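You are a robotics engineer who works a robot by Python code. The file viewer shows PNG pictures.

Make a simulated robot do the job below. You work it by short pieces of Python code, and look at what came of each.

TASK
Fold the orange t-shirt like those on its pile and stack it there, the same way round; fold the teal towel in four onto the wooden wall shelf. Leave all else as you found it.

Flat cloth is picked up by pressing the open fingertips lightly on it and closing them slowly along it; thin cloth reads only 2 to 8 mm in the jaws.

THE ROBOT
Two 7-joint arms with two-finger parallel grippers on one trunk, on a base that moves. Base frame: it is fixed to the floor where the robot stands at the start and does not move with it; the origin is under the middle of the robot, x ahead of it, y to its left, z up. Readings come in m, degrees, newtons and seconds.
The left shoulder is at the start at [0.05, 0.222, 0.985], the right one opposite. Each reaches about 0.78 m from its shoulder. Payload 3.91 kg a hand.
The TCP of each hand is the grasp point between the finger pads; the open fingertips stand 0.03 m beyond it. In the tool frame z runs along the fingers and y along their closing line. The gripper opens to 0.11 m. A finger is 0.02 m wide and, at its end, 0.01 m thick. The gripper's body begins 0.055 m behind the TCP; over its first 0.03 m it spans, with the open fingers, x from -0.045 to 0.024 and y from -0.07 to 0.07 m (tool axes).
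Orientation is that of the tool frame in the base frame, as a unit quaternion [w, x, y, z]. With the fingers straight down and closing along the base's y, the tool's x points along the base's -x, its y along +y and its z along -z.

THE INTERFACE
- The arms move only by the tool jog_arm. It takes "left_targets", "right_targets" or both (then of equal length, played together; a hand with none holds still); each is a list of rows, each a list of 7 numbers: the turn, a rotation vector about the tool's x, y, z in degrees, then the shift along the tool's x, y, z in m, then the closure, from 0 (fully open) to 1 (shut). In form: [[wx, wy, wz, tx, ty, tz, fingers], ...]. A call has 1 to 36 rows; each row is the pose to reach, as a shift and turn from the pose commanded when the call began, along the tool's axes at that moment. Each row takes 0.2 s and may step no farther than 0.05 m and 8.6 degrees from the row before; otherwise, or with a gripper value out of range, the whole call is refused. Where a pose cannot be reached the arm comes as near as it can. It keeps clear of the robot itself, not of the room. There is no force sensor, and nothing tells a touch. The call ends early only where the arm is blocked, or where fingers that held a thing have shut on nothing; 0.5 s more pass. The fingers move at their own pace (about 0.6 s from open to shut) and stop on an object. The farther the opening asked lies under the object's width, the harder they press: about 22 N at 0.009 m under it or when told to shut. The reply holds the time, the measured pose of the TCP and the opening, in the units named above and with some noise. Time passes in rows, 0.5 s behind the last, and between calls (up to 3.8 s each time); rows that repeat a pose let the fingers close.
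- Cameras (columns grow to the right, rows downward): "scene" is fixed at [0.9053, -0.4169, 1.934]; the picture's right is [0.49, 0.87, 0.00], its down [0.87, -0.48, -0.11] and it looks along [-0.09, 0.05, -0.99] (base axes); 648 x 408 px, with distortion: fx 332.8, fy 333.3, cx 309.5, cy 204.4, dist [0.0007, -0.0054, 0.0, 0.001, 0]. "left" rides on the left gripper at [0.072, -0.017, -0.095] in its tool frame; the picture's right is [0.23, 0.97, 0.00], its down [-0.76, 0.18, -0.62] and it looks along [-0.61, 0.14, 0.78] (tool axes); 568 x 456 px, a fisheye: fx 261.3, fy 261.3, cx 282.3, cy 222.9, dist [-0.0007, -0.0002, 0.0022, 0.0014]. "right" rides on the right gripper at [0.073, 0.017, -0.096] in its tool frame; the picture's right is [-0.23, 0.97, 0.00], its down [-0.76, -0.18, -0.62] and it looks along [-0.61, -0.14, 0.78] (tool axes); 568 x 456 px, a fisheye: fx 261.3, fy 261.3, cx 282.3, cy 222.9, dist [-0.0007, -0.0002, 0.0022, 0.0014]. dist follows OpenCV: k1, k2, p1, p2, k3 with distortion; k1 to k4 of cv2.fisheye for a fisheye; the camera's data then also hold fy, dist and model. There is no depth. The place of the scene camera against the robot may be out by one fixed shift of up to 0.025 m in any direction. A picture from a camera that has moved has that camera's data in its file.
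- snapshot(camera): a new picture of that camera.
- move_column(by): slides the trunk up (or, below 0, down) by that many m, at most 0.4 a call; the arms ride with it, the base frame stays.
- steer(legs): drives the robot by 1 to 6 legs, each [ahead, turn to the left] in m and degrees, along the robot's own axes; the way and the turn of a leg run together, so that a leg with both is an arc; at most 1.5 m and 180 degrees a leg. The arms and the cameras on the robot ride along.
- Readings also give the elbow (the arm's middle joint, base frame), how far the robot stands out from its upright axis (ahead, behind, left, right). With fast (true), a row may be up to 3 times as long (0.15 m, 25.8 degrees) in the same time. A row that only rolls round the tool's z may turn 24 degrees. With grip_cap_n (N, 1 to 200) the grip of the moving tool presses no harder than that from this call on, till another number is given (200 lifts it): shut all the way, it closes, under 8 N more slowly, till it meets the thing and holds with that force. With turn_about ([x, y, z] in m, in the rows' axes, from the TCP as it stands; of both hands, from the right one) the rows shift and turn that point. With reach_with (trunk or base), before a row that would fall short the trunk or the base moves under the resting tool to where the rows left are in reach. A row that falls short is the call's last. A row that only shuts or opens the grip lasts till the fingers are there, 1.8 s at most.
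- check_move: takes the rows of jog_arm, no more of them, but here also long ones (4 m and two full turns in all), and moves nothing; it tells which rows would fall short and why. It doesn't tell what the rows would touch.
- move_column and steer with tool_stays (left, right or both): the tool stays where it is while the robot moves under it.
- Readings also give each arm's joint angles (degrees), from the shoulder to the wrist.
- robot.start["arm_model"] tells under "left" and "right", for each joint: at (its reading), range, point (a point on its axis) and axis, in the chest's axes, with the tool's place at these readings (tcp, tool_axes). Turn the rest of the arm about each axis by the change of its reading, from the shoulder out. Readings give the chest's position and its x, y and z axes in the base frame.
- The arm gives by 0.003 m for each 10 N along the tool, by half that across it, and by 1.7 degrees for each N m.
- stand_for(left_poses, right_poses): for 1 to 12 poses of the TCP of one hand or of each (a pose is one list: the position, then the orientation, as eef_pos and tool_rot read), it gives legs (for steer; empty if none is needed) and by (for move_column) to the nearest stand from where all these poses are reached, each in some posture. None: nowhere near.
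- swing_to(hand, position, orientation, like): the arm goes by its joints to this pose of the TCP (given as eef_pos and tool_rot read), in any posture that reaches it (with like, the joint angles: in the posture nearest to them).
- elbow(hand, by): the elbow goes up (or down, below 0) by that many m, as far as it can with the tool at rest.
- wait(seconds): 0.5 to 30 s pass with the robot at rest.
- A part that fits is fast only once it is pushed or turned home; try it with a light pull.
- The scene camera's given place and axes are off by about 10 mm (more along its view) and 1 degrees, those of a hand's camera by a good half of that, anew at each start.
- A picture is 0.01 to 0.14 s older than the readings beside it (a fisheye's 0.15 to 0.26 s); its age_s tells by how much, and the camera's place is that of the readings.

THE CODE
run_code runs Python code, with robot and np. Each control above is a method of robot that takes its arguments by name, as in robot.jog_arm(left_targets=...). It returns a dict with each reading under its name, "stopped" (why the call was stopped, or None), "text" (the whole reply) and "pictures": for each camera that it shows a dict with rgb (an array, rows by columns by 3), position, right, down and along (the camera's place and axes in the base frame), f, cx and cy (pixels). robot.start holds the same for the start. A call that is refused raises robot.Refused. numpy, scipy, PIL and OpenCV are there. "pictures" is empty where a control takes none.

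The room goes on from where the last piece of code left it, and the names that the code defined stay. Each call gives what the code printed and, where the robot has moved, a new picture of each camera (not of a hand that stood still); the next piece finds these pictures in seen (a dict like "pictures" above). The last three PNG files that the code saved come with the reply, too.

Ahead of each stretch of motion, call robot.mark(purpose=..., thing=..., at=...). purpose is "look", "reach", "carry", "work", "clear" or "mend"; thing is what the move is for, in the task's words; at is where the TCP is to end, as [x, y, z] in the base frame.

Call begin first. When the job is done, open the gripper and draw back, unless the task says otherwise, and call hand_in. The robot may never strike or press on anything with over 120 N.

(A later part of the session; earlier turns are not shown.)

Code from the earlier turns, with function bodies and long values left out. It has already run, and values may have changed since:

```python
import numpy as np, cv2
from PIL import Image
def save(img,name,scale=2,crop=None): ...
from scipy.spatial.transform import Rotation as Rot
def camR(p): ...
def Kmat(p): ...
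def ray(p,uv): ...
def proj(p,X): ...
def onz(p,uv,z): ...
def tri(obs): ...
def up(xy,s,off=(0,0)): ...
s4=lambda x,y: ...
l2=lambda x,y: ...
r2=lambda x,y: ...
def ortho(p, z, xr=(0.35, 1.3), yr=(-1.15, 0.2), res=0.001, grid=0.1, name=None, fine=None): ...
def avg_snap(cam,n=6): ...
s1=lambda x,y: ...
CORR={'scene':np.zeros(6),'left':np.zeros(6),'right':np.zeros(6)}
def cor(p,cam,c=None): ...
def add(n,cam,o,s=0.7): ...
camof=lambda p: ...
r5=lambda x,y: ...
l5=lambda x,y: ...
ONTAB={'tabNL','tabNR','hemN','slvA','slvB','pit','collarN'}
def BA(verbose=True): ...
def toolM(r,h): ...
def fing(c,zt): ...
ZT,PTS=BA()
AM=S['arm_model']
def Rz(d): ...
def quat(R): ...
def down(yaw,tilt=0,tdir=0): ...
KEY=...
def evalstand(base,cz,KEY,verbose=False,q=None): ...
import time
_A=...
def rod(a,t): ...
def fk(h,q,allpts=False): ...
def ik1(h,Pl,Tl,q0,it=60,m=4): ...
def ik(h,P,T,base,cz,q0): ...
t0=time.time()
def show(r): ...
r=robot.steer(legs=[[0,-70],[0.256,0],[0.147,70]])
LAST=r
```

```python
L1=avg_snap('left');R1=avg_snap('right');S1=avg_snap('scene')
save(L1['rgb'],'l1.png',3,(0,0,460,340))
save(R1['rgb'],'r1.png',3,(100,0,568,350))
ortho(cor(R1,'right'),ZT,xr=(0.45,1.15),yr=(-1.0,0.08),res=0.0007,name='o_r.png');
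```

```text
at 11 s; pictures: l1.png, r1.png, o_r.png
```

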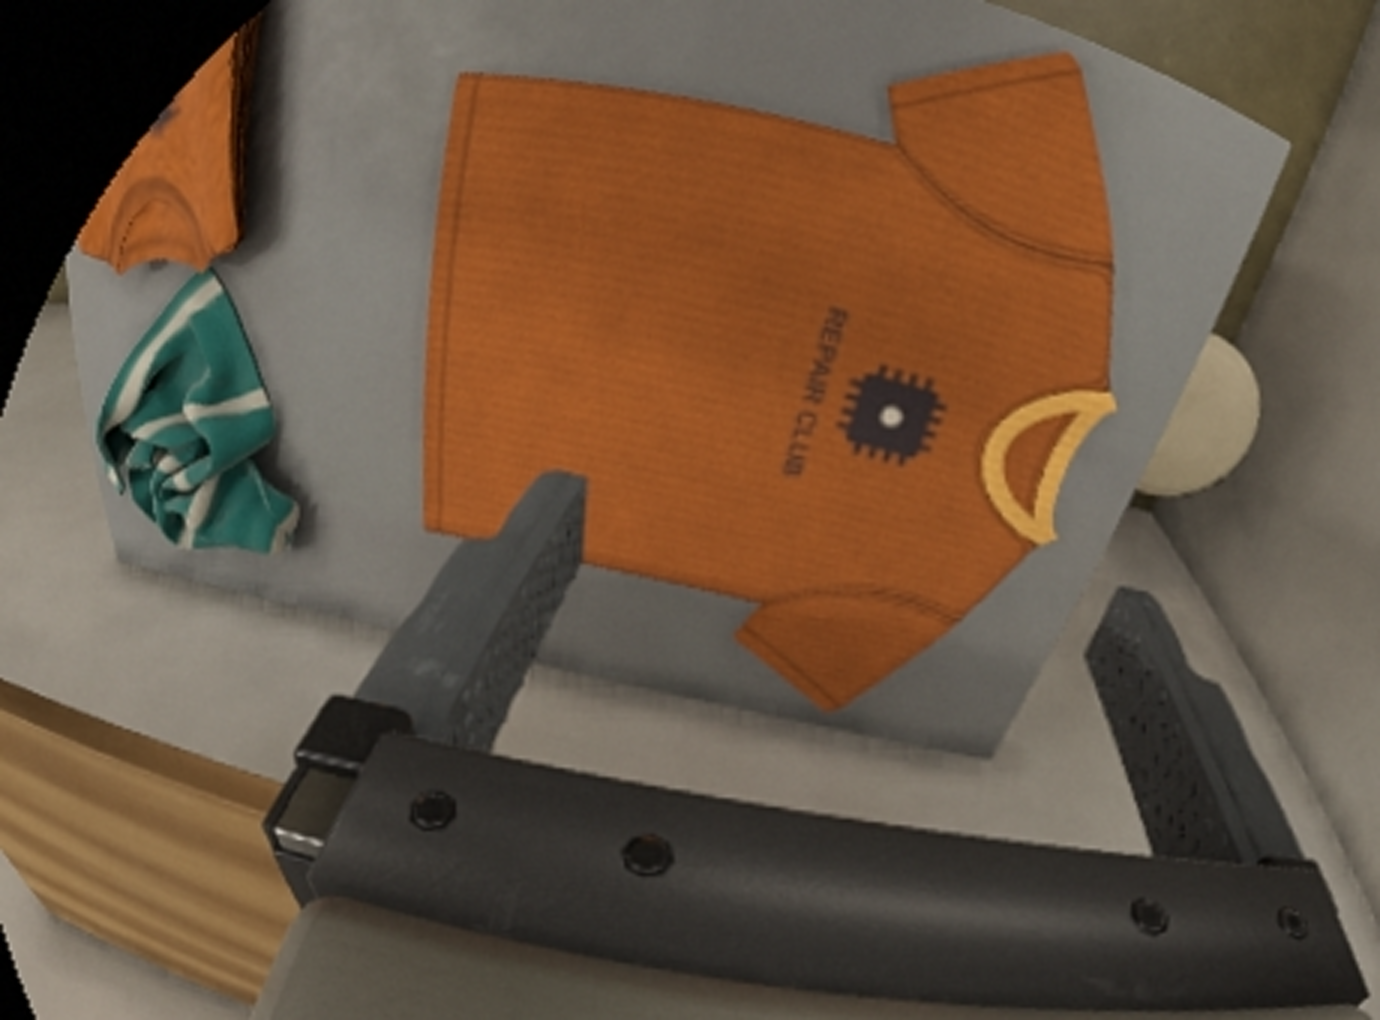

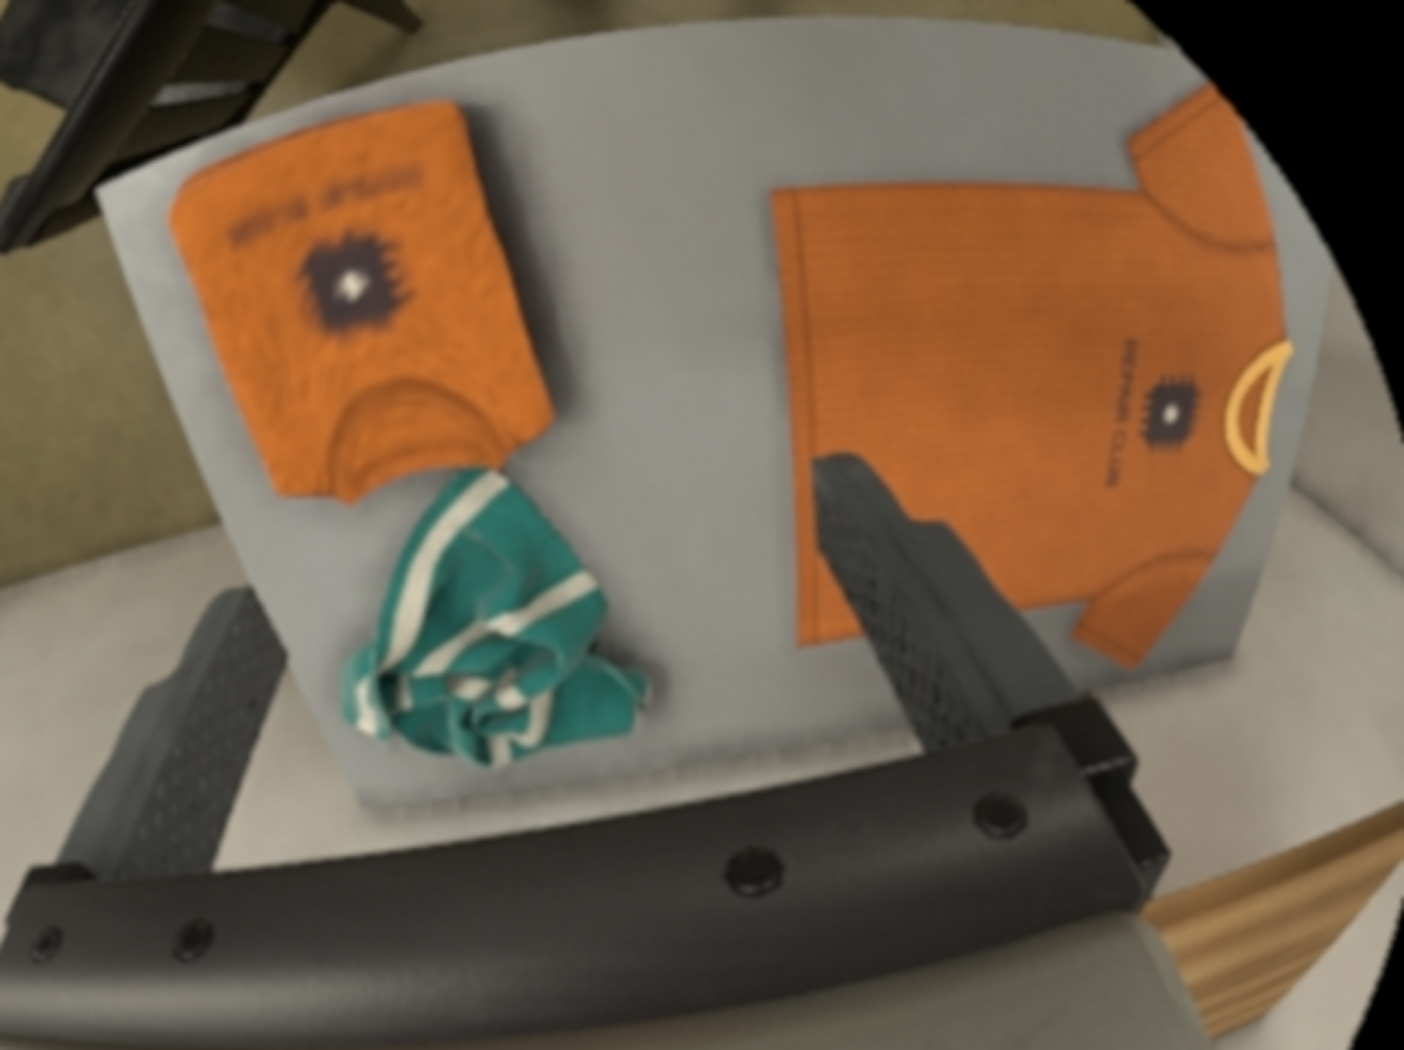

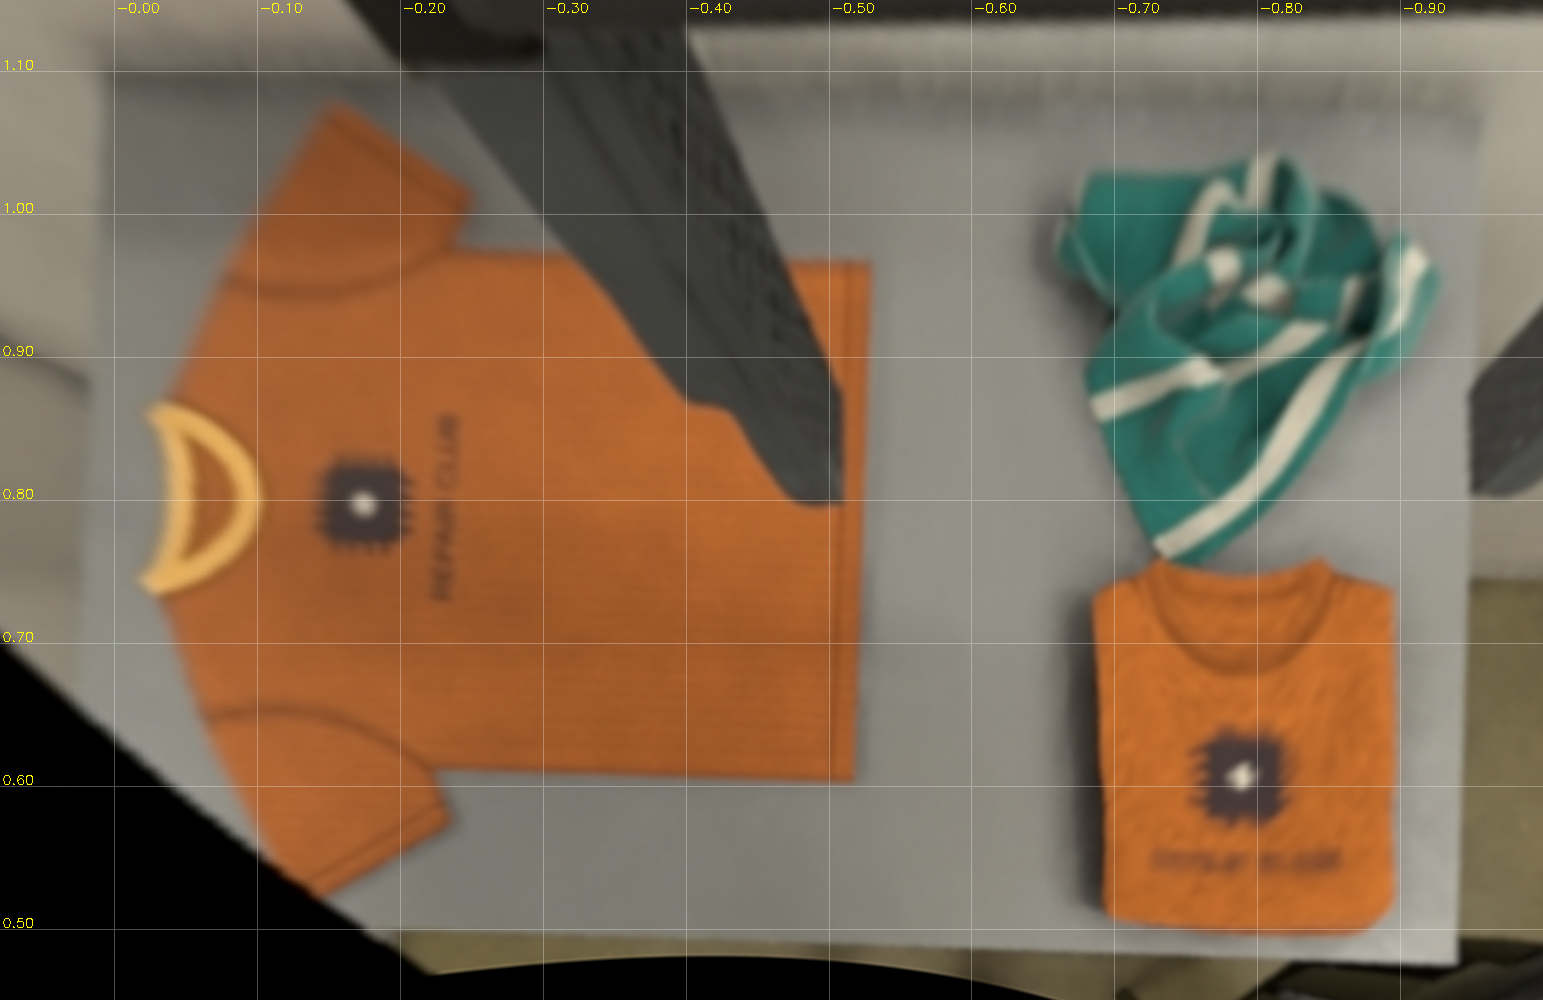

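```python
l3=lambda x,y:(L1,up((x,y),3)); r3=lambda x,y:(R1,up((x,y),3,(100,0)))
for n,xy in dict(hemN=(460,72),hemF=(424,528),slvB=(888,88),pit=(895,146),logo=(890,416),collarN=(1116,410),collarF=(1054,539),tabNL=(1290,145),tabFL=(991,757),fslvB=(735,635),fslvA=(836,712),fpit=(763,601),pileCL=(236,248),pileTipR=(121,274)).items(): add(n,'left',l3(*xy),1.2 if n[:4] in('coll','tabF','pile') else 0.6)
for n,xy in dict(hemN=(770,189),hemF=(798,647),slvB=(1128,143),pit=(1141,190),logo=(1171,413),collarN=(1293,348),collarF=(1266,470),tabNR=(98,190),fslvB=(1072,634),fslvA=(1134,668),pilelogo=(350,287),tabFL=(1233,658),pileCL=(555,417),pileTipR=(350,505),pileCR=(278,494)).items(): add(n,'right',r3(*xy),1.2 if n[:4] in('coll','tabF','pile') else 0.6)
for n,xy in dict(logo=(1007,485),collarF=(1195,466),tabFL=(1379,689),pileCL=(432,707),pileTipR=(285,820),pileCR=(218,824)).items(): add(n,'scene',s4(*xy),0.7)
add('hemF','left',l2(78,510))
ONTAB|={'hemF','logo','collarF','tabFL','fslvB','fslvA','fpit'}
ZT,PTS=BA()
zp=PTS['pilelogo'][2]
a=ortho(cor(R1,'right'),zp,xr=(0.45,0.8),yr=(-0.95,-0.62),res=0.0005,grid=0.05)
b=ortho(cor(S1,'scene'),zp,xr=(0.45,0.8),yr=(-0.95,-0.62),res=0.0005,grid=0.05)
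Image.fromarray(np.hstack([a,b])).save('pile.png')
ortho(cor(L1,'left'),ZT+0.002,xr=(0.47,1.13),yr=(-0.6,0.06),res=0.0006,grid=0.05,name='o_l.png');
```

```text
cost 36.2253112256112 zt 0.7966156931782136 +- 0.001122172225076528
scene [-0.0205  1.1064  0.5765] [ 0.024  -0.0054  0.0072]
left [-0.3706 -0.0839  0.0564] [-0.     -0.0023 -0.012 ]
right [ 0.2067 -0.3287  0.7869] [ 0.0041  0.0006 -0.0014]
F_ch1b [-0.007  -0.7711 -0.0001] [0.008 0.006 0.004] [[-0.4, -0.6], [0.3, 0.5]]
F_ch2a [ 0.2982 -0.7798 -0.0002] [0.006 0.006 0.004] [[0.3, -0.6], [-0.6, 0.4]]
F_ch2b [ 0.4526 -0.9894 -0.0001] [0.007 0.008 0.004] [[0.5, 0.7], [-0.3, -0.9]]
F_tleg [ 0.5042 -0.9042 -0.0002] [0.007 0.007 0.004] [[0.3, -0.0], [-0.4, -0.1]]
F_tlegL [ 0.5359  0.0029 -0.0005] [0.006 0.005 0.004] [[1.0, 0.1], [-0.8, -0.4]]
collarF [ 0.8664 -0.0289  0.7986] [0.002 0.002 0.001] [[-0.5, 0.4], [0.5, -0.6], [0.0, 0.0]]
collarN [ 0.7477 -0.0222  0.7987] [0.002 0.002 0.001] [[1.0, 0.9], [-0.1, 0.0], [0.3, -1.0], [-0.1, 0.6]]
fpit [ 0.977  -0.2382  0.7986] [0.003 0.002 0.002] [[0.0, 0.0]]
fslvA [ 1.0815 -0.1545  0.7984] [0.003 0.002 0.002] [[-0.4, 0.1], [0.5, -0.0]]
fslvB [ 1.0156 -0.2548  0.7988] [0.003 0.002 0.001] [[0.3, -0.1], [-0.4, 0.1]]
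hemF [ 0.9655 -0.5329  0.7989] [0.002 0.002 0.001] [[0.3, 0.3], [-0.4, -0.3], [0.0, -0.0]]
hemN [ 0.6047 -0.5165  0.7984] [0.002 0.001 0.001] [[-0.2, -0.4], [-1.3, -0.5], [-0.3, -0.7], [-0.0, 1.0], [0.5, 0.3]]
logo [ 0.8    -0.1787  0.7988] [0.002 0.002 0.001] [[0.2, -0.0], [-0.4, 0.1], [-0.0, -0.0]]
pileCL [ 0.7257 -0.6858  0.8256] [0.002 0.002 0.005] [[0.8, -0.7], [-1.0, 2.5], [0.2, -0.7]]
pileCR [ 0.7248 -0.8814  0.825 ] [0.003 0.004 0.007] [[-0.0, 0.0], [0.0, -0.0]]
pileTipR [ 0.7483 -0.8352  0.8204] [0.003 0.003 0.005] [[-0.2, 0.5], [0.1, -0.6], [-0.0, 0.1]]
pilelogo [ 0.6035 -0.7798  0.8296] [0.002 0.002 0.003] [[-0.2, 0.4], [-0.2, -0.0], [0.8, -0.3]]
pit [ 0.6153 -0.2235  0.7982] [0.001 0.001 0.001] [[0.6, -0.2], [-0.5, 0.0], [0.1, -0.2], [0.0, 0.2]]
rail2a [ 0.2629 -0.7594  0.7818] [0.004 0.007 0.007] [[-0.7, -0.7], [0.6, 0.3]]
rail2b [ 0.4771 -1.0367  0.7911] [0.004 0.007 0.006] [[1.0, 0.7], [-1.2, -0.2]]
seat2 [-0.015  -0.9662  0.4027] [0.012 0.016 0.022] [[1.3, 1.7], [-1.5, -1.1]]
shelfFL [ 1.1017 -0.2267  1.1733] [0.004 0.003 0.004] [[0.3, -0.1], [-0.3, -0.2]]
slvA [ 0.5215 -0.1332  0.799 ] [0.001 0.001 0.001] [[-1.4, 0.3], [0.5, 0.3], [-0.0, -0.2]]
slvB [ 0.5794 -0.237   0.7995] [0.001 0.001 0.001] [[0.1, 0.8], [0.3, -0.5], [0.1, 0.2], [-0.3, -0.1]]
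tabFL [1.1082 0.0076 0.7965] [0.003 0.003 0.001] [[0.3, 0.7], [0.1, 0.1], [-0.2, -0.0]]
tabNL [0.5134 0.0331 0.7956] [0.001 0.001 0.001] [[0.6, -0.3], [-0.9, 1.3], [0.4, -0.6], [0.5, -0.7]]
tabNR [ 0.476  -0.9361  0.7966] [0.002 0.002 0.001] [[-0.2, -0.2], [0.1, 0.0], [0.1, 0.1]]
at 11 s; pictures: pile.png, o_l.png
```

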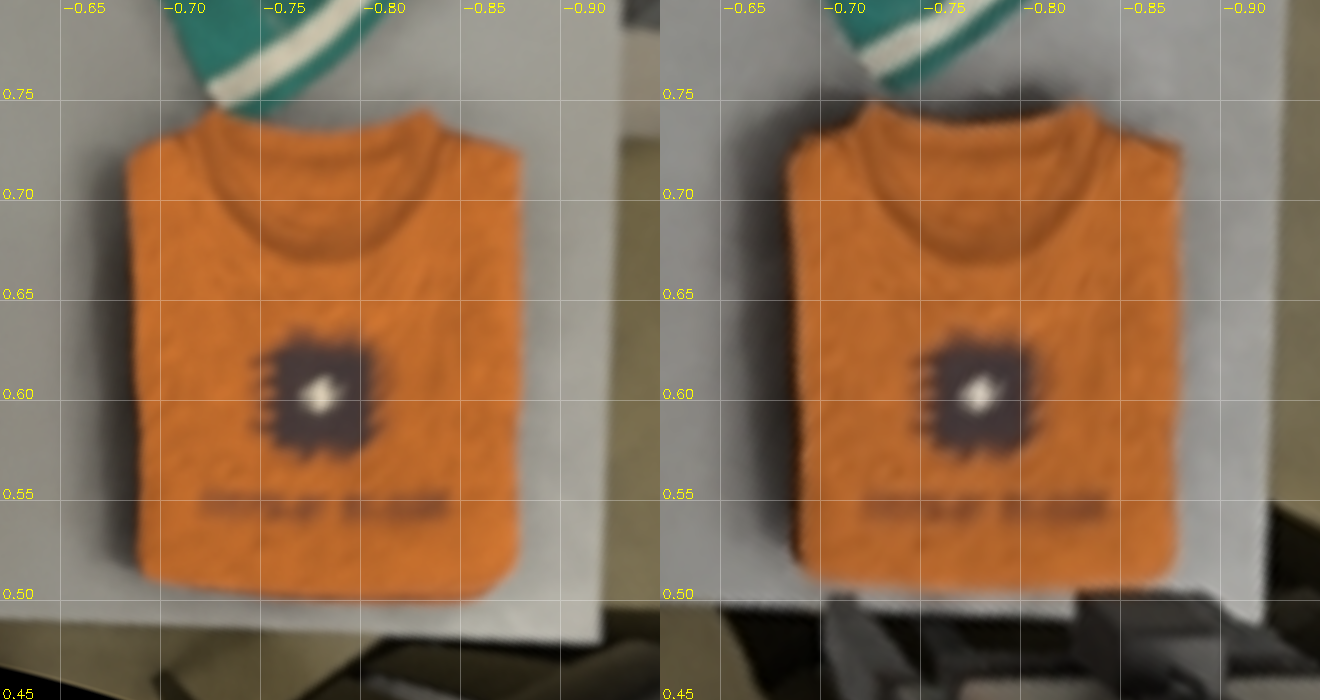

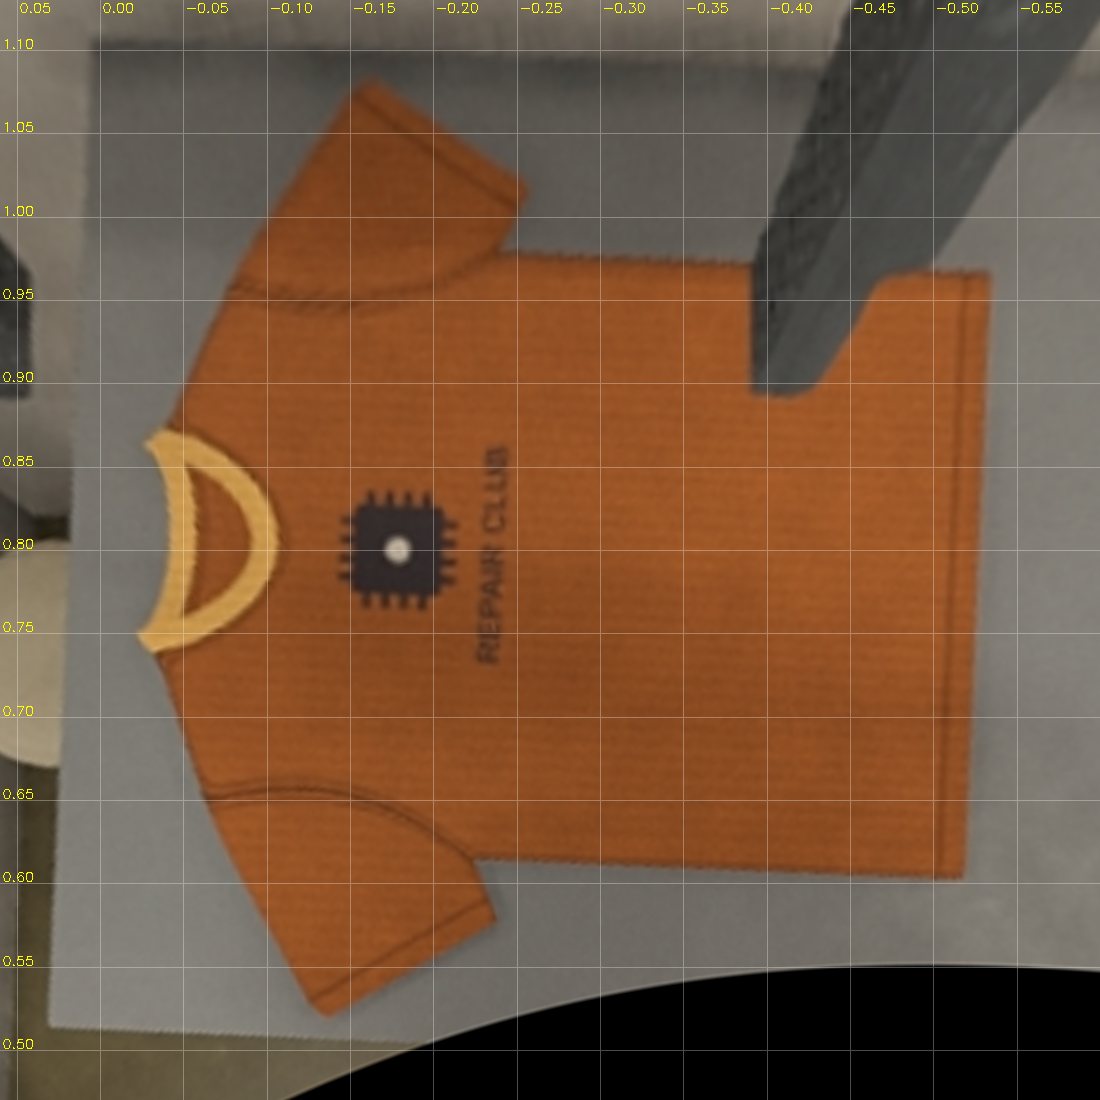

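```python
from scipy.ndimage import gaussian_filter1d
from scipy.spatial.transform import Slerp
CMD={}
def sync(r=None,hands=('left','right'),grip=False):
    r=r or LAST
    for h in hands:
        p,R=toolM(r,h); g=CMD[h][2] if (h in CMD and not grip) else max(0,1-r[h+'_grip_width']/0.11)
        CMD[h]=(p,R,g)
sync(grip=True)
G=lambda w:float(np.clip(1-w/0.11,0,1))
def plan(left=None,right=None,v=0.04,w=7.5,dg=0.25,smooth=0.0,ease=2.0,start=None):
    "waypoints (p,R,g[,v]); None keeps the last. Returns world poses for each row."
    start=start or CMD
    W={h:x for h,x in(('left',left),('right',right)) if x}
    n=len(next(iter(W.values()))); full={};vs=[v]*n
    for h,x in W.items():
        cur=start[h];L=[cur]
        for i,wp in enumerate(x):
            cur=(np.array(wp[0],float) if wp[0] is not None else cur[0],wp[1] if wp[1] is not None else cur[1],wp[2] if wp[2] is not None else cur[2]);L.append(cur)
            if len(wp)>3: vs[i]=wp[3]
        full[h]=L
    cost=[max(max(np.linalg.norm(L[i+1][0]-L[i][0])/vs[i],np.degrees(Rot.from_matrix(L[i][1].T@L[i+1][1]).magnitude())/w,abs(L[i+1][2]-L[i][2])/dg,1e-3) for L in full.values()) for i in range(n)]
    s=np.r_[0,np.cumsum(cost)];T=s[-1];e=min(ease,T)
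    N=max(1,int(np.ceil(T+e-1e-6)));tt=np.linspace(0,T+e,N+1)[1:]
    u=tt if e==0 else np.where(tt<e,tt**2/(2*e),np.where(tt>T,T-(T+e-tt)**2/(2*e),tt-e/2))
    u=np.clip(u,0,T);sd=np.linspace(0,T,800);out={}
    for h,L in full.items():
        P=np.stack([np.interp(sd,s,[l[0][k] for l in L]) for k in range(3)],1)
        Q=Slerp(s,Rot.from_matrix([l[1] for l in L]))(sd).as_quat()
        for i in range(1,len(Q)):
            if Q[i]@Q[i-1]<0:Q[i]*=-1
        D=np.hstack([P,Q])
        if smooth>0:
            pad=np.vstack([2*D[0]-D[:0:-1],D,2*D[-1]-D[-2::-1]]);D=gaussian_filter1d(pad,smooth/(T/799),axis=0,mode='nearest')[799:1599]
        Du=np.stack([np.interp(u,sd,D[:,k]) for k in range(7)],1);g=np.interp(u,s,[l[2] for l in L])
        out[h]=[(Du[i,:3],Rot.from_quat(Du[i,3:]).as_matrix(),float(g[i])) for i in range(N)]
    return out
def torows(path,st):
    p0,R0,_=st
    return [[float(x) for x in np.r_[np.degrees(Rot.from_matrix(R0.T@R).as_rotvec()),R0.T@(p-p0),np.clip(g,0,1)]] for p,R,g in path]
def check(pl):
    n=len(next(iter(pl.values())));idx=np.unique(np.linspace(0,n-1,min(n,36)).round().astype(int))
    r=robot.check_move(**{h+'_targets':torows([x[i] for i in idx],CMD[h]) for h,x in pl.items()})
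    print('check',n,'rows:',r['text'][:700]);return r
def run(pl,**kw):
    global LAST
    n=len(next(iter(pl.values())));k=int(np.ceil(n/36));m=int(np.ceil(n/k))
    for a in range(0,n,m):
        r=robot.jog_arm(**{h+'_targets':torows(x[a:a+m],CMD[h]) for h,x in pl.items()},**kw);LAST=r
        for h,x in pl.items(): CMD[h]=x[a:a+m][-1]
        if r['stopped']:
            print('STOPPED',r['stopped']);print(r['text']);sync(r,list(pl));return r
    rep(r,list(pl));return r
def rep(r,hands=('left','right')):
    for h in hands:
        p,R=toolM(r,h)
        print(h,'at',p,'err mm',((p-CMD[h][0])*1000).round(1),'deg %.2f'%np.degrees(Rot.from_matrix(R.T@CMD[h][1]).magnitude()),'w',r[h+'_grip_width'],'q',np.round(r[h+'_joint angles']).astype(int).tolist(),'elb',r[h+'_elbow'])
    print('t',r['clock'],'chest',r['chest position'])
def cat(*pls): return {h:sum([p[h] for p in pls],[]) for h in pls[0]}
def end(pl): return {**CMD,**{h:x[-1] for h,x in pl.items()}}
A=-2.5;eu=Rz(A)@[1,0,0];ev=Rz(A)@[0,-1,0];O=np.array([0.807,-0.0256,0]);Z=np.array([0,0,1.])
sh=lambda u,v,z:O+u*eu+v*ev+Z*z
RL=down(-90+A);RR=down(90+A)
pl=plan([(sh(-0.098,0.045,0.865),RL,G(0.055))],[(sh(-0.098,0.482,0.865),RR,G(0.055))],v=0.04)
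check(pl);print(pl['left'][-1],pl['right'][-1])
```

```text
check 15 rows: every row is in reach
(array([ 0.7071, -0.0663,  0.865 ]), array([[-0.0436, -0.999 ,  0.    ],
       [-0.999 ,  0.0436,  0.    ],
       [-0.    ,  0.    , -1.    ]]), 0.5) (array([ 0.6881, -0.5029,  0.865 ]), array([[ 0.0436,  0.999 ,  0.    ],
       [ 0.999 , -0.0436, -0.    ],
       [ 0.    ,  0.    , -1.    ]]), 0.5)
at 11 s; pictures: scene
```

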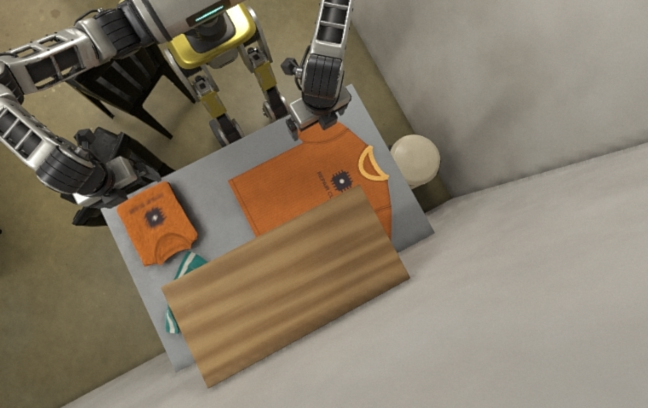

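```python
robot.mark(purpose='reach',thing='orange t-shirt',at=[0.707,-0.066,0.827])
pl=plan([(sh(-0.098,0.045,0.85),RL,G(0.055))],[(sh(-0.098,0.482,0.85),RR,G(0.055))],v=0.04)
r=run(pl)
L2=avg_snap('left');R2=avg_snap('right')
save(L2['rgb'],'l2.png',2.5,(0,0,568,330));save(R2['rgb'],'r2.png',2.5,(0,0,568,330))
```

```text
left at [ 0.7074 -0.0653  0.8498] err mm [ 0.3  1.  -0.2] deg 0.18 w 0.0558 q [97, 37, -126, 80, -78, 60, -55] elb [0.495, 0.072, 1.18]
right at [ 0.6883 -0.5016  0.8494] err mm [ 0.2  1.3 -0.6] deg 0.18 w 0.0558 q [97, 32, -125, 86, -80, 59, -37] elb [0.514, -0.681, 1.184]
t 14.3 chest [0.2004, -0.3179, 1.1629]
at 14 s; pictures: scene, right, left, l2.png, r2.png
```

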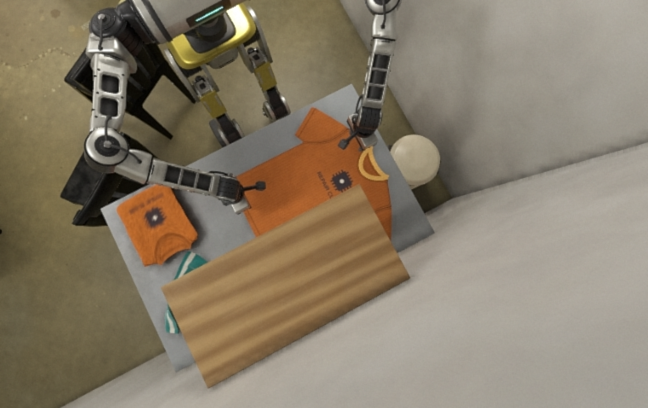

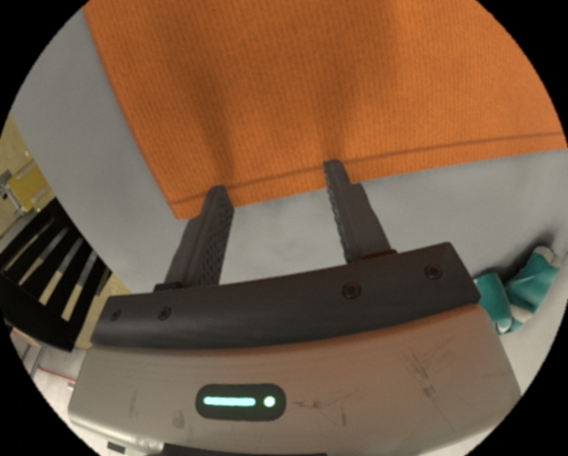

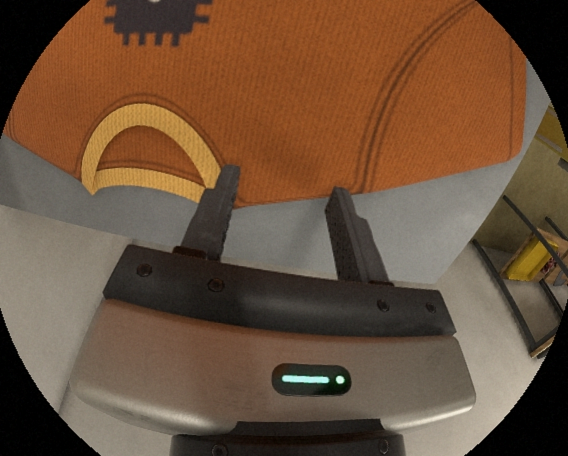

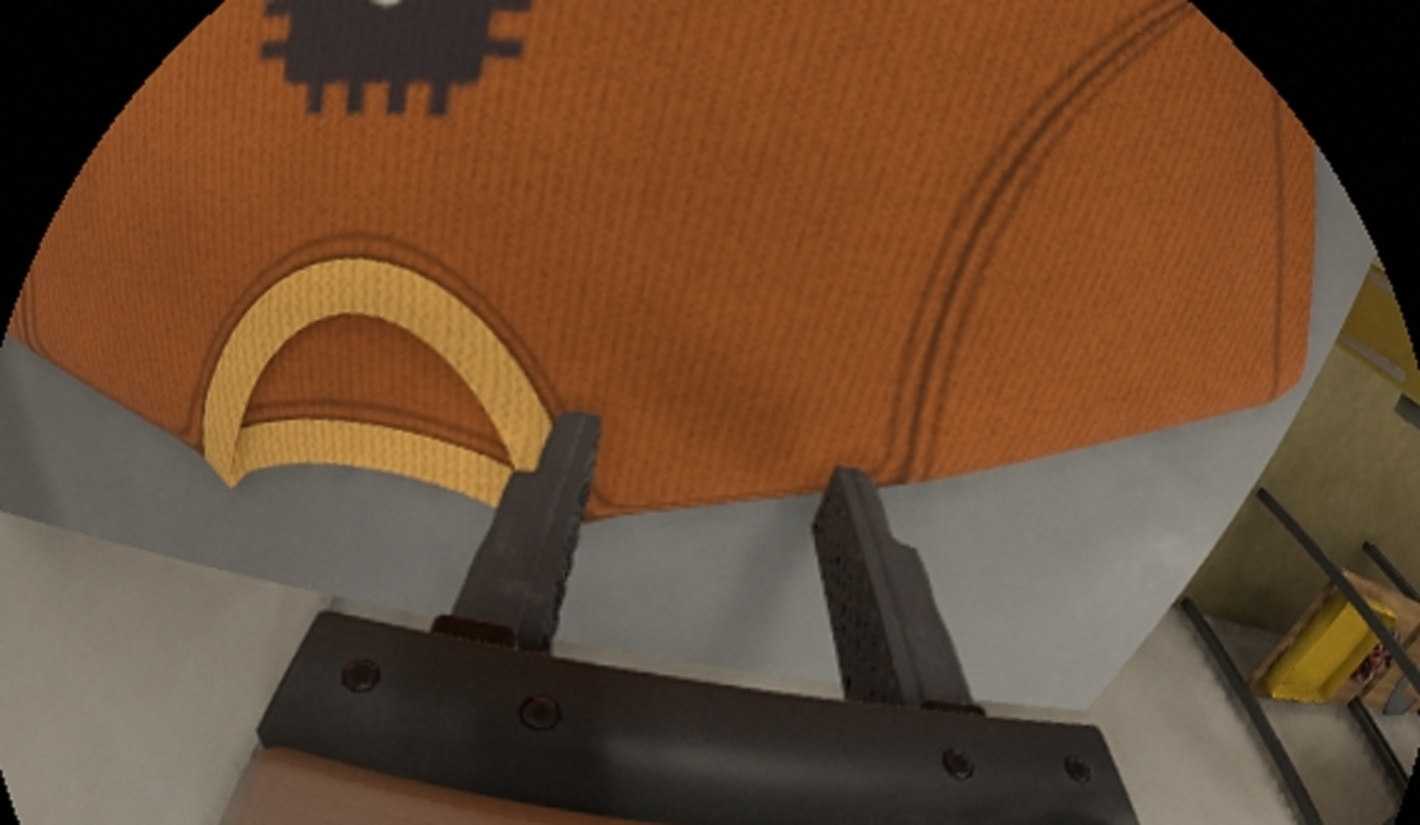

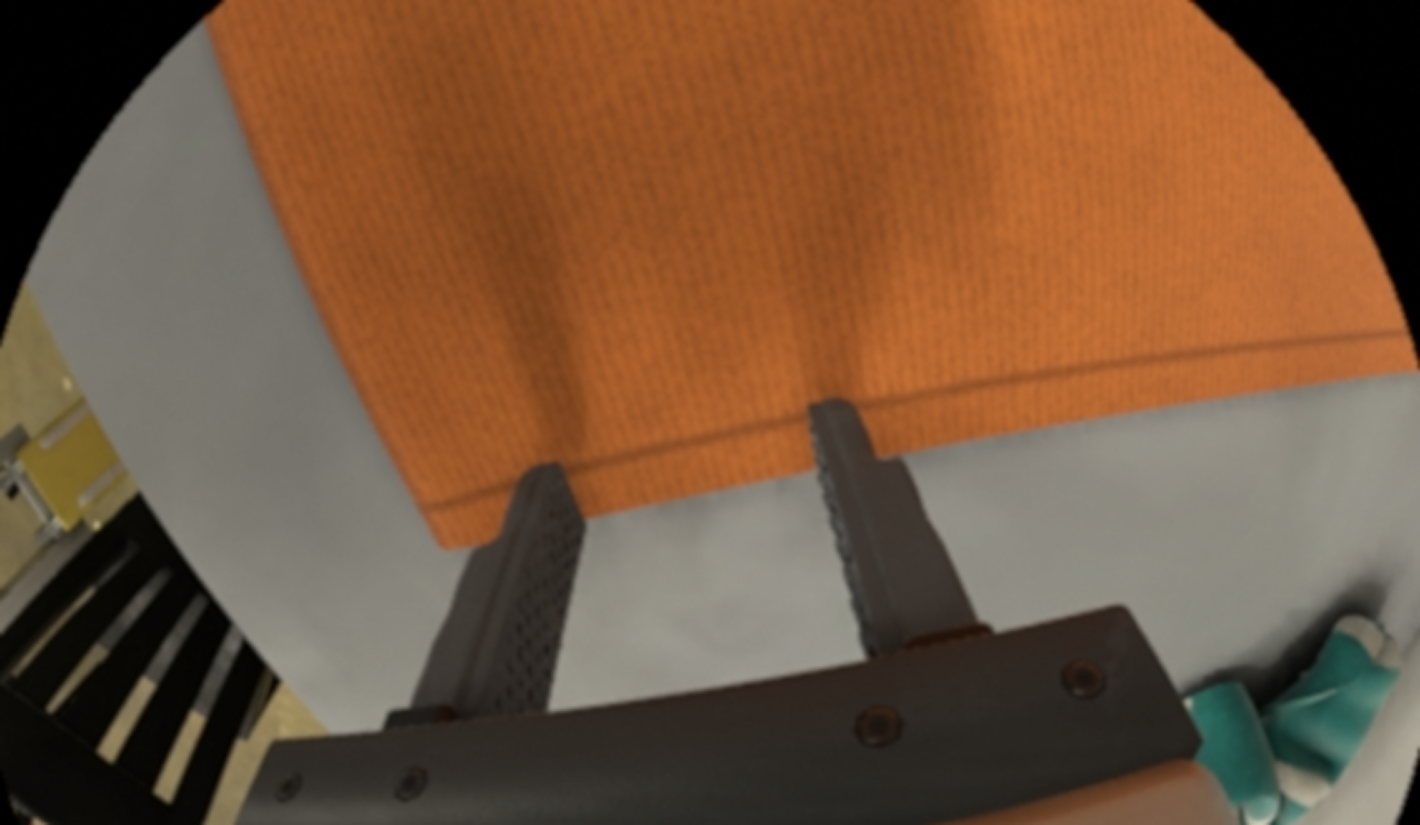

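```python
add('collarF','left',(L2,up((233,489),2.5)),1.5); add('hemN','right',(R2,up((440,550),2.5)),1.0)
ZT,PTS=BA(False);print(ZT,PTS['hemN'],PTS['collarF'],CORR)
pl=plan([(sh(-0.098,0.046,0.827),None,None)],[(sh(-0.098,0.481,0.827),None,None)],v=0.012,ease=1)
r=run(pl)
```

```text
0.7969542858125039 [ 0.6042 -0.5164  0.7988] [ 0.8646 -0.0266  0.7989] {'scene': array([-0.0006,  0.02  ,  0.0091,  0.0233, -0.0066,  0.0067]), 'left': array([-0.0058, -0.0007,  0.0014, -0.0001, -0.0022, -0.0125]), 'right': array([ 0.0045, -0.0052,  0.0136,  0.0039,  0.0007, -0.0016])}
left at [ 0.7073 -0.067   0.8321] err mm [0.2 0.3 5.1] deg 0.26 w 0.0531 q [94, 36, -126, 78, -78, 58, -55] elb [0.499, 0.067, 1.169]
right at [ 0.6885 -0.5015  0.8324] err mm [0.4 0.4 5.4] deg 0.26 w 0.0534 q [95, 31, -126, 84, -82, 58, -37] elb [0.517, -0.677, 1.173]
t 15.5 chest [0.1988, -0.318, 1.1631]
at 16 s; pictures: scene, right, left
```

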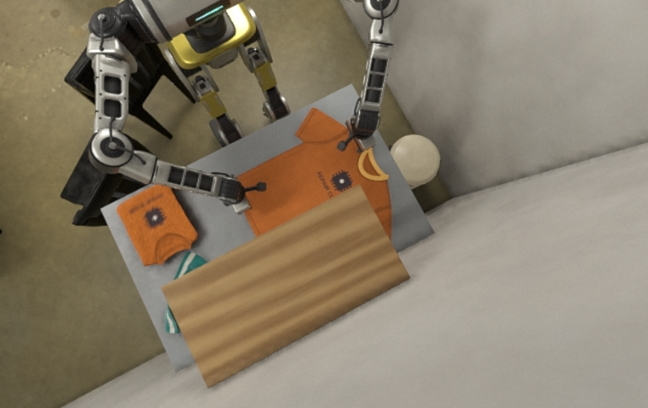

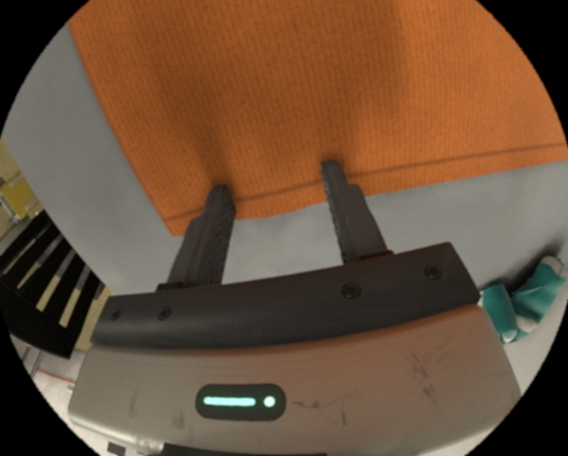

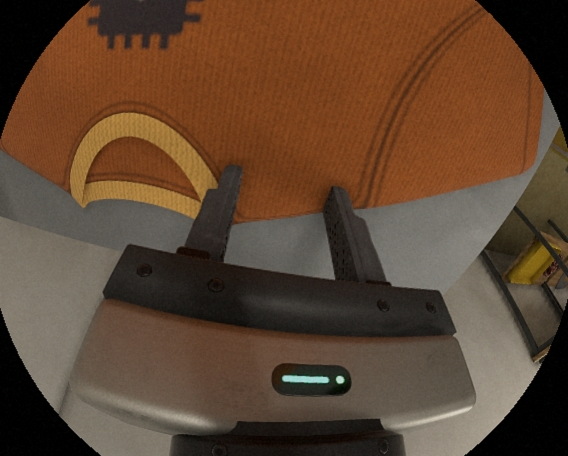

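```python
ZC=0.832
def pinch(hands,dz=0.0,n=8,hold=3):
    pl={}
    for h in hands:
        p,R,g=CMD[h]
        pl[h]=[(p+Z*dz,R,g+(1-g)*min(1,(i+1)/n)) for i in range(n+hold)]
    return pl
r=run(pinch(('left','right'),dz=0.0025))
```

```text
left at [ 0.708  -0.0674  0.8323] err mm [ 0.9 -0.1  2.8] deg 0.27 w 0.0048 q [94, 36, -126, 78, -78, 58, -55] elb [0.499, 0.067, 1.169]
right at [ 0.6887 -0.501   0.8327] err mm [0.6 0.9 3.2] deg 0.34 w 0.0075 q [95, 31, -126, 84, -82, 58, -37] elb [0.517, -0.677, 1.174]
t 23.8 chest [0.1995, -0.318, 1.1629]
at 24 s; pictures: scene, right, left
```

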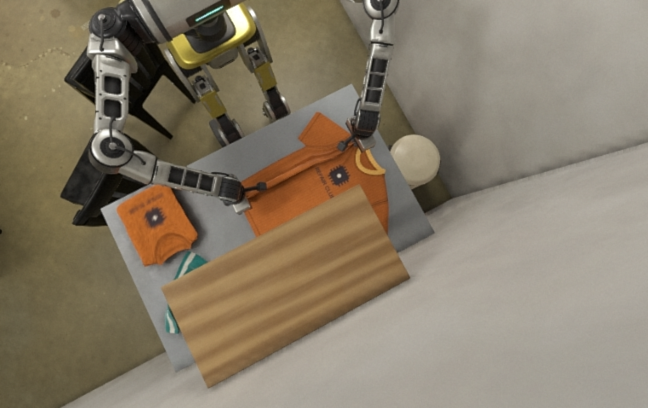

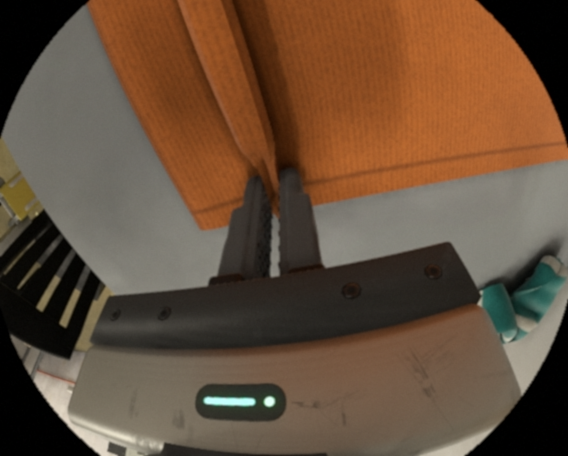

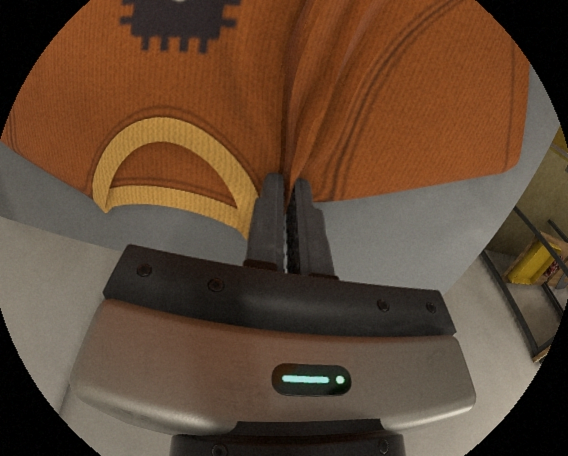

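```python
ZS=ZC-0.03   # fingertip height at touch
def tip(p,R,g=None,v=None):
    w=(np.array(p,float)-0.03*R[:,2],R,g)
    return w if v is None else w+(v,)
def both(u,h,tilt,g=None,vl=0.044,vr=0.483,v=None):
    return tip(sh(u,vl,ZS+h),down(-90+A,tilt,A),g,v),tip(sh(u,vr,ZS+h),down(90+A,tilt,A),g,v)
def two(ws,**kw): return plan([w[0] for w in ws],[w[1] for w in ws],**kw)
up1=two([both(-0.092,0.05,2),both(-0.055,0.172,12)],v=0.025,smooth=0.7)
lay1=two([both(-0.125,0.115,18),both(-0.205,0.055,24),both(-0.255,0.016,28)],v=0.022,smooth=0.7,start=end(up1))
check(cat(up1,lay1))
robot.mark(purpose='work',thing='orange t-shirt',at=up1['left'][-1][0].tolist())
r=run(up1)
```

```text
check 24 rows: every row is in reach
left at [ 0.7446 -0.0665  1.0037] err mm [0.7 0.4 0.4] deg 0.34 w 0.0048 q [113, 41, -121, 85, -78, 68, -54] elb [0.468, 0.089, 1.247]
right at [ 0.7251 -0.5046  1.0039] err mm [0.3 0.9 0.6] deg 0.36 w 0.0048 q [114, 36, -120, 92, -80, 68, -36] elb [0.486, -0.7, 1.257]
t 26.3 chest [0.2004, -0.3179, 1.164]
at 26 s; pictures: scene, right, left
```

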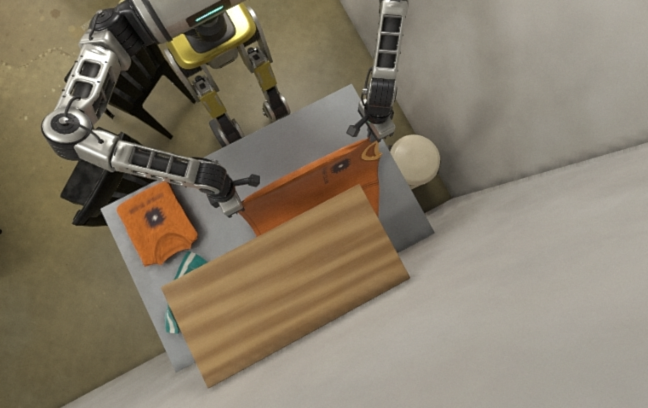

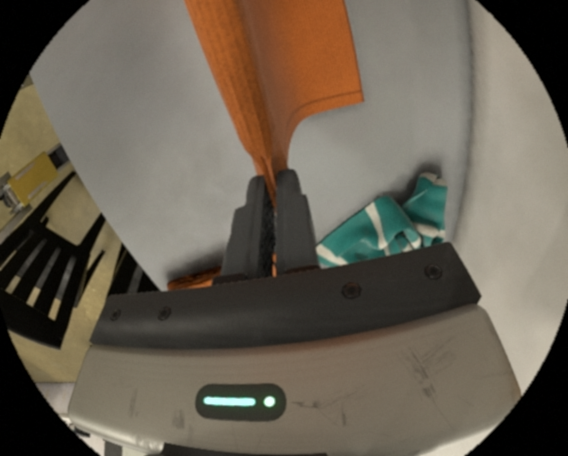

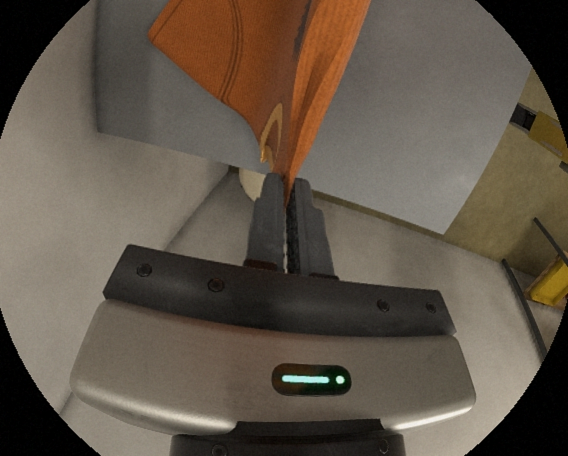

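```python
save(seen['left']['rgb'],'l3.png',4,(130,0,420,230))
robot.mark(purpose='work',thing='orange t-shirt',at=lay1['left'][-1][0].tolist())
r=run(lay1)
```

```text
left at [ 0.5366 -0.0581  0.8444] err mm [ 0.3 -0.3 -0.1] deg 0.29 w 0.0048 q [81, 73, -121, 137, -153, 59, -8] elb [0.346, 0.1849, 1.139]
right at [ 0.5181 -0.4961  0.8446] err mm [1.  0.3 0.1] deg 0.20 w 0.0048 q [83, 50, -126, 140, -154, 76, 20] elb [0.454, -0.756, 1.128]
t 29.7 chest [0.2004, -0.318, 1.1642]
at 30 s; pictures: scene, right, left, l3.png
```

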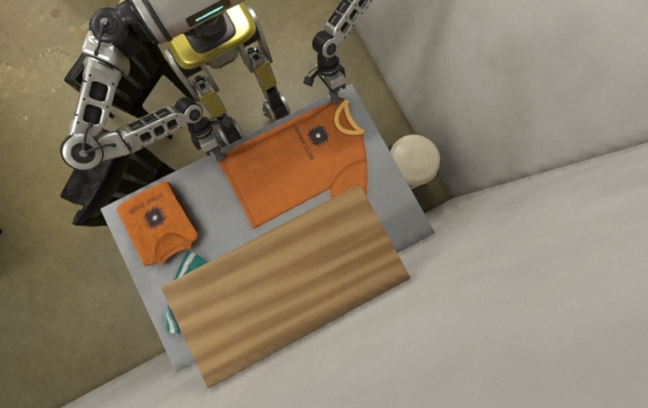

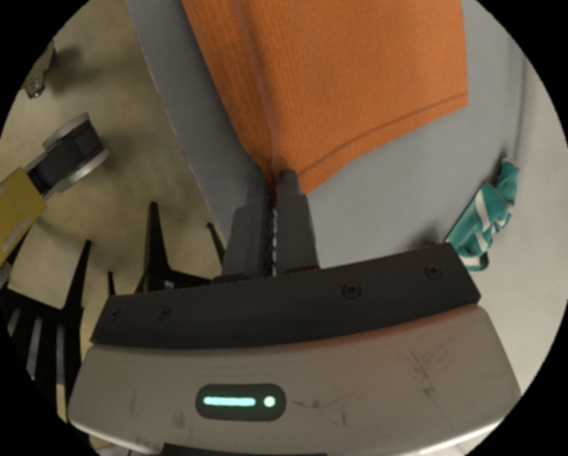

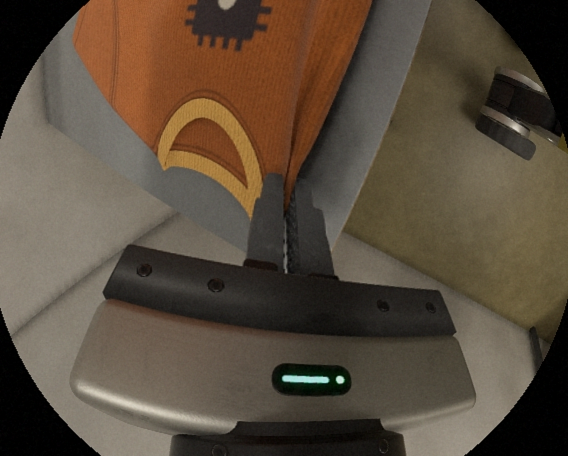

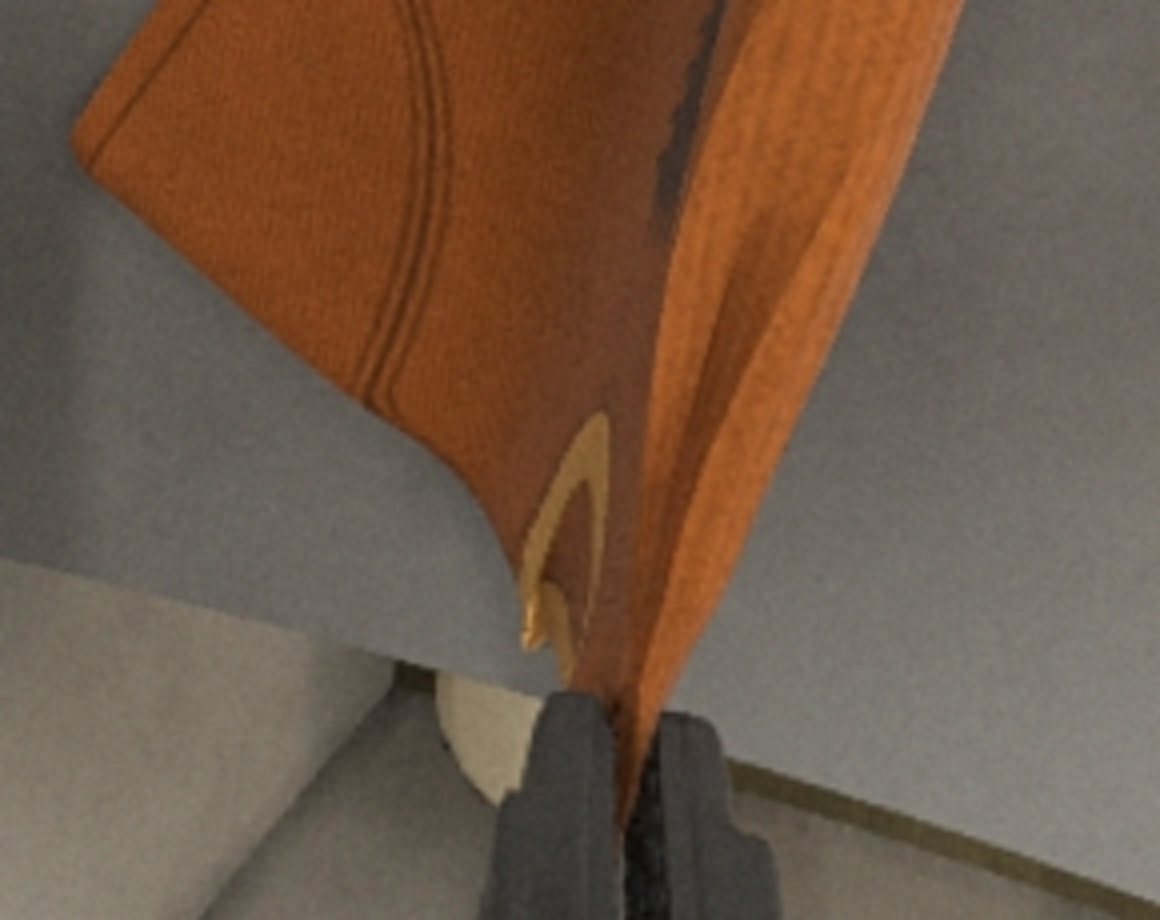

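```python
ZT=0.799
Sx=avg_snap('scene',4)
ortho(cor(Sx,'scene'),0.801,xr=(0.45,1.0),yr=(-0.6,0.06),res=0.0006,grid=0.05,name='o_s.png');
a=ortho(cor(seen['left'],'left'),0.802,xr=(0.45,1.0),yr=(-0.3,0.06),res=0.0006,grid=0.05)
b=ortho(cor(seen['right'],'right'),0.802,xr=(0.45,1.0),yr=(-0.6,-0.3),res=0.0006,grid=0.05)
Image.fromarray(np.hstack([a,b])).save('o_h.png')
```

```text
at 30 s; pictures: o_s.png, o_h.png
```

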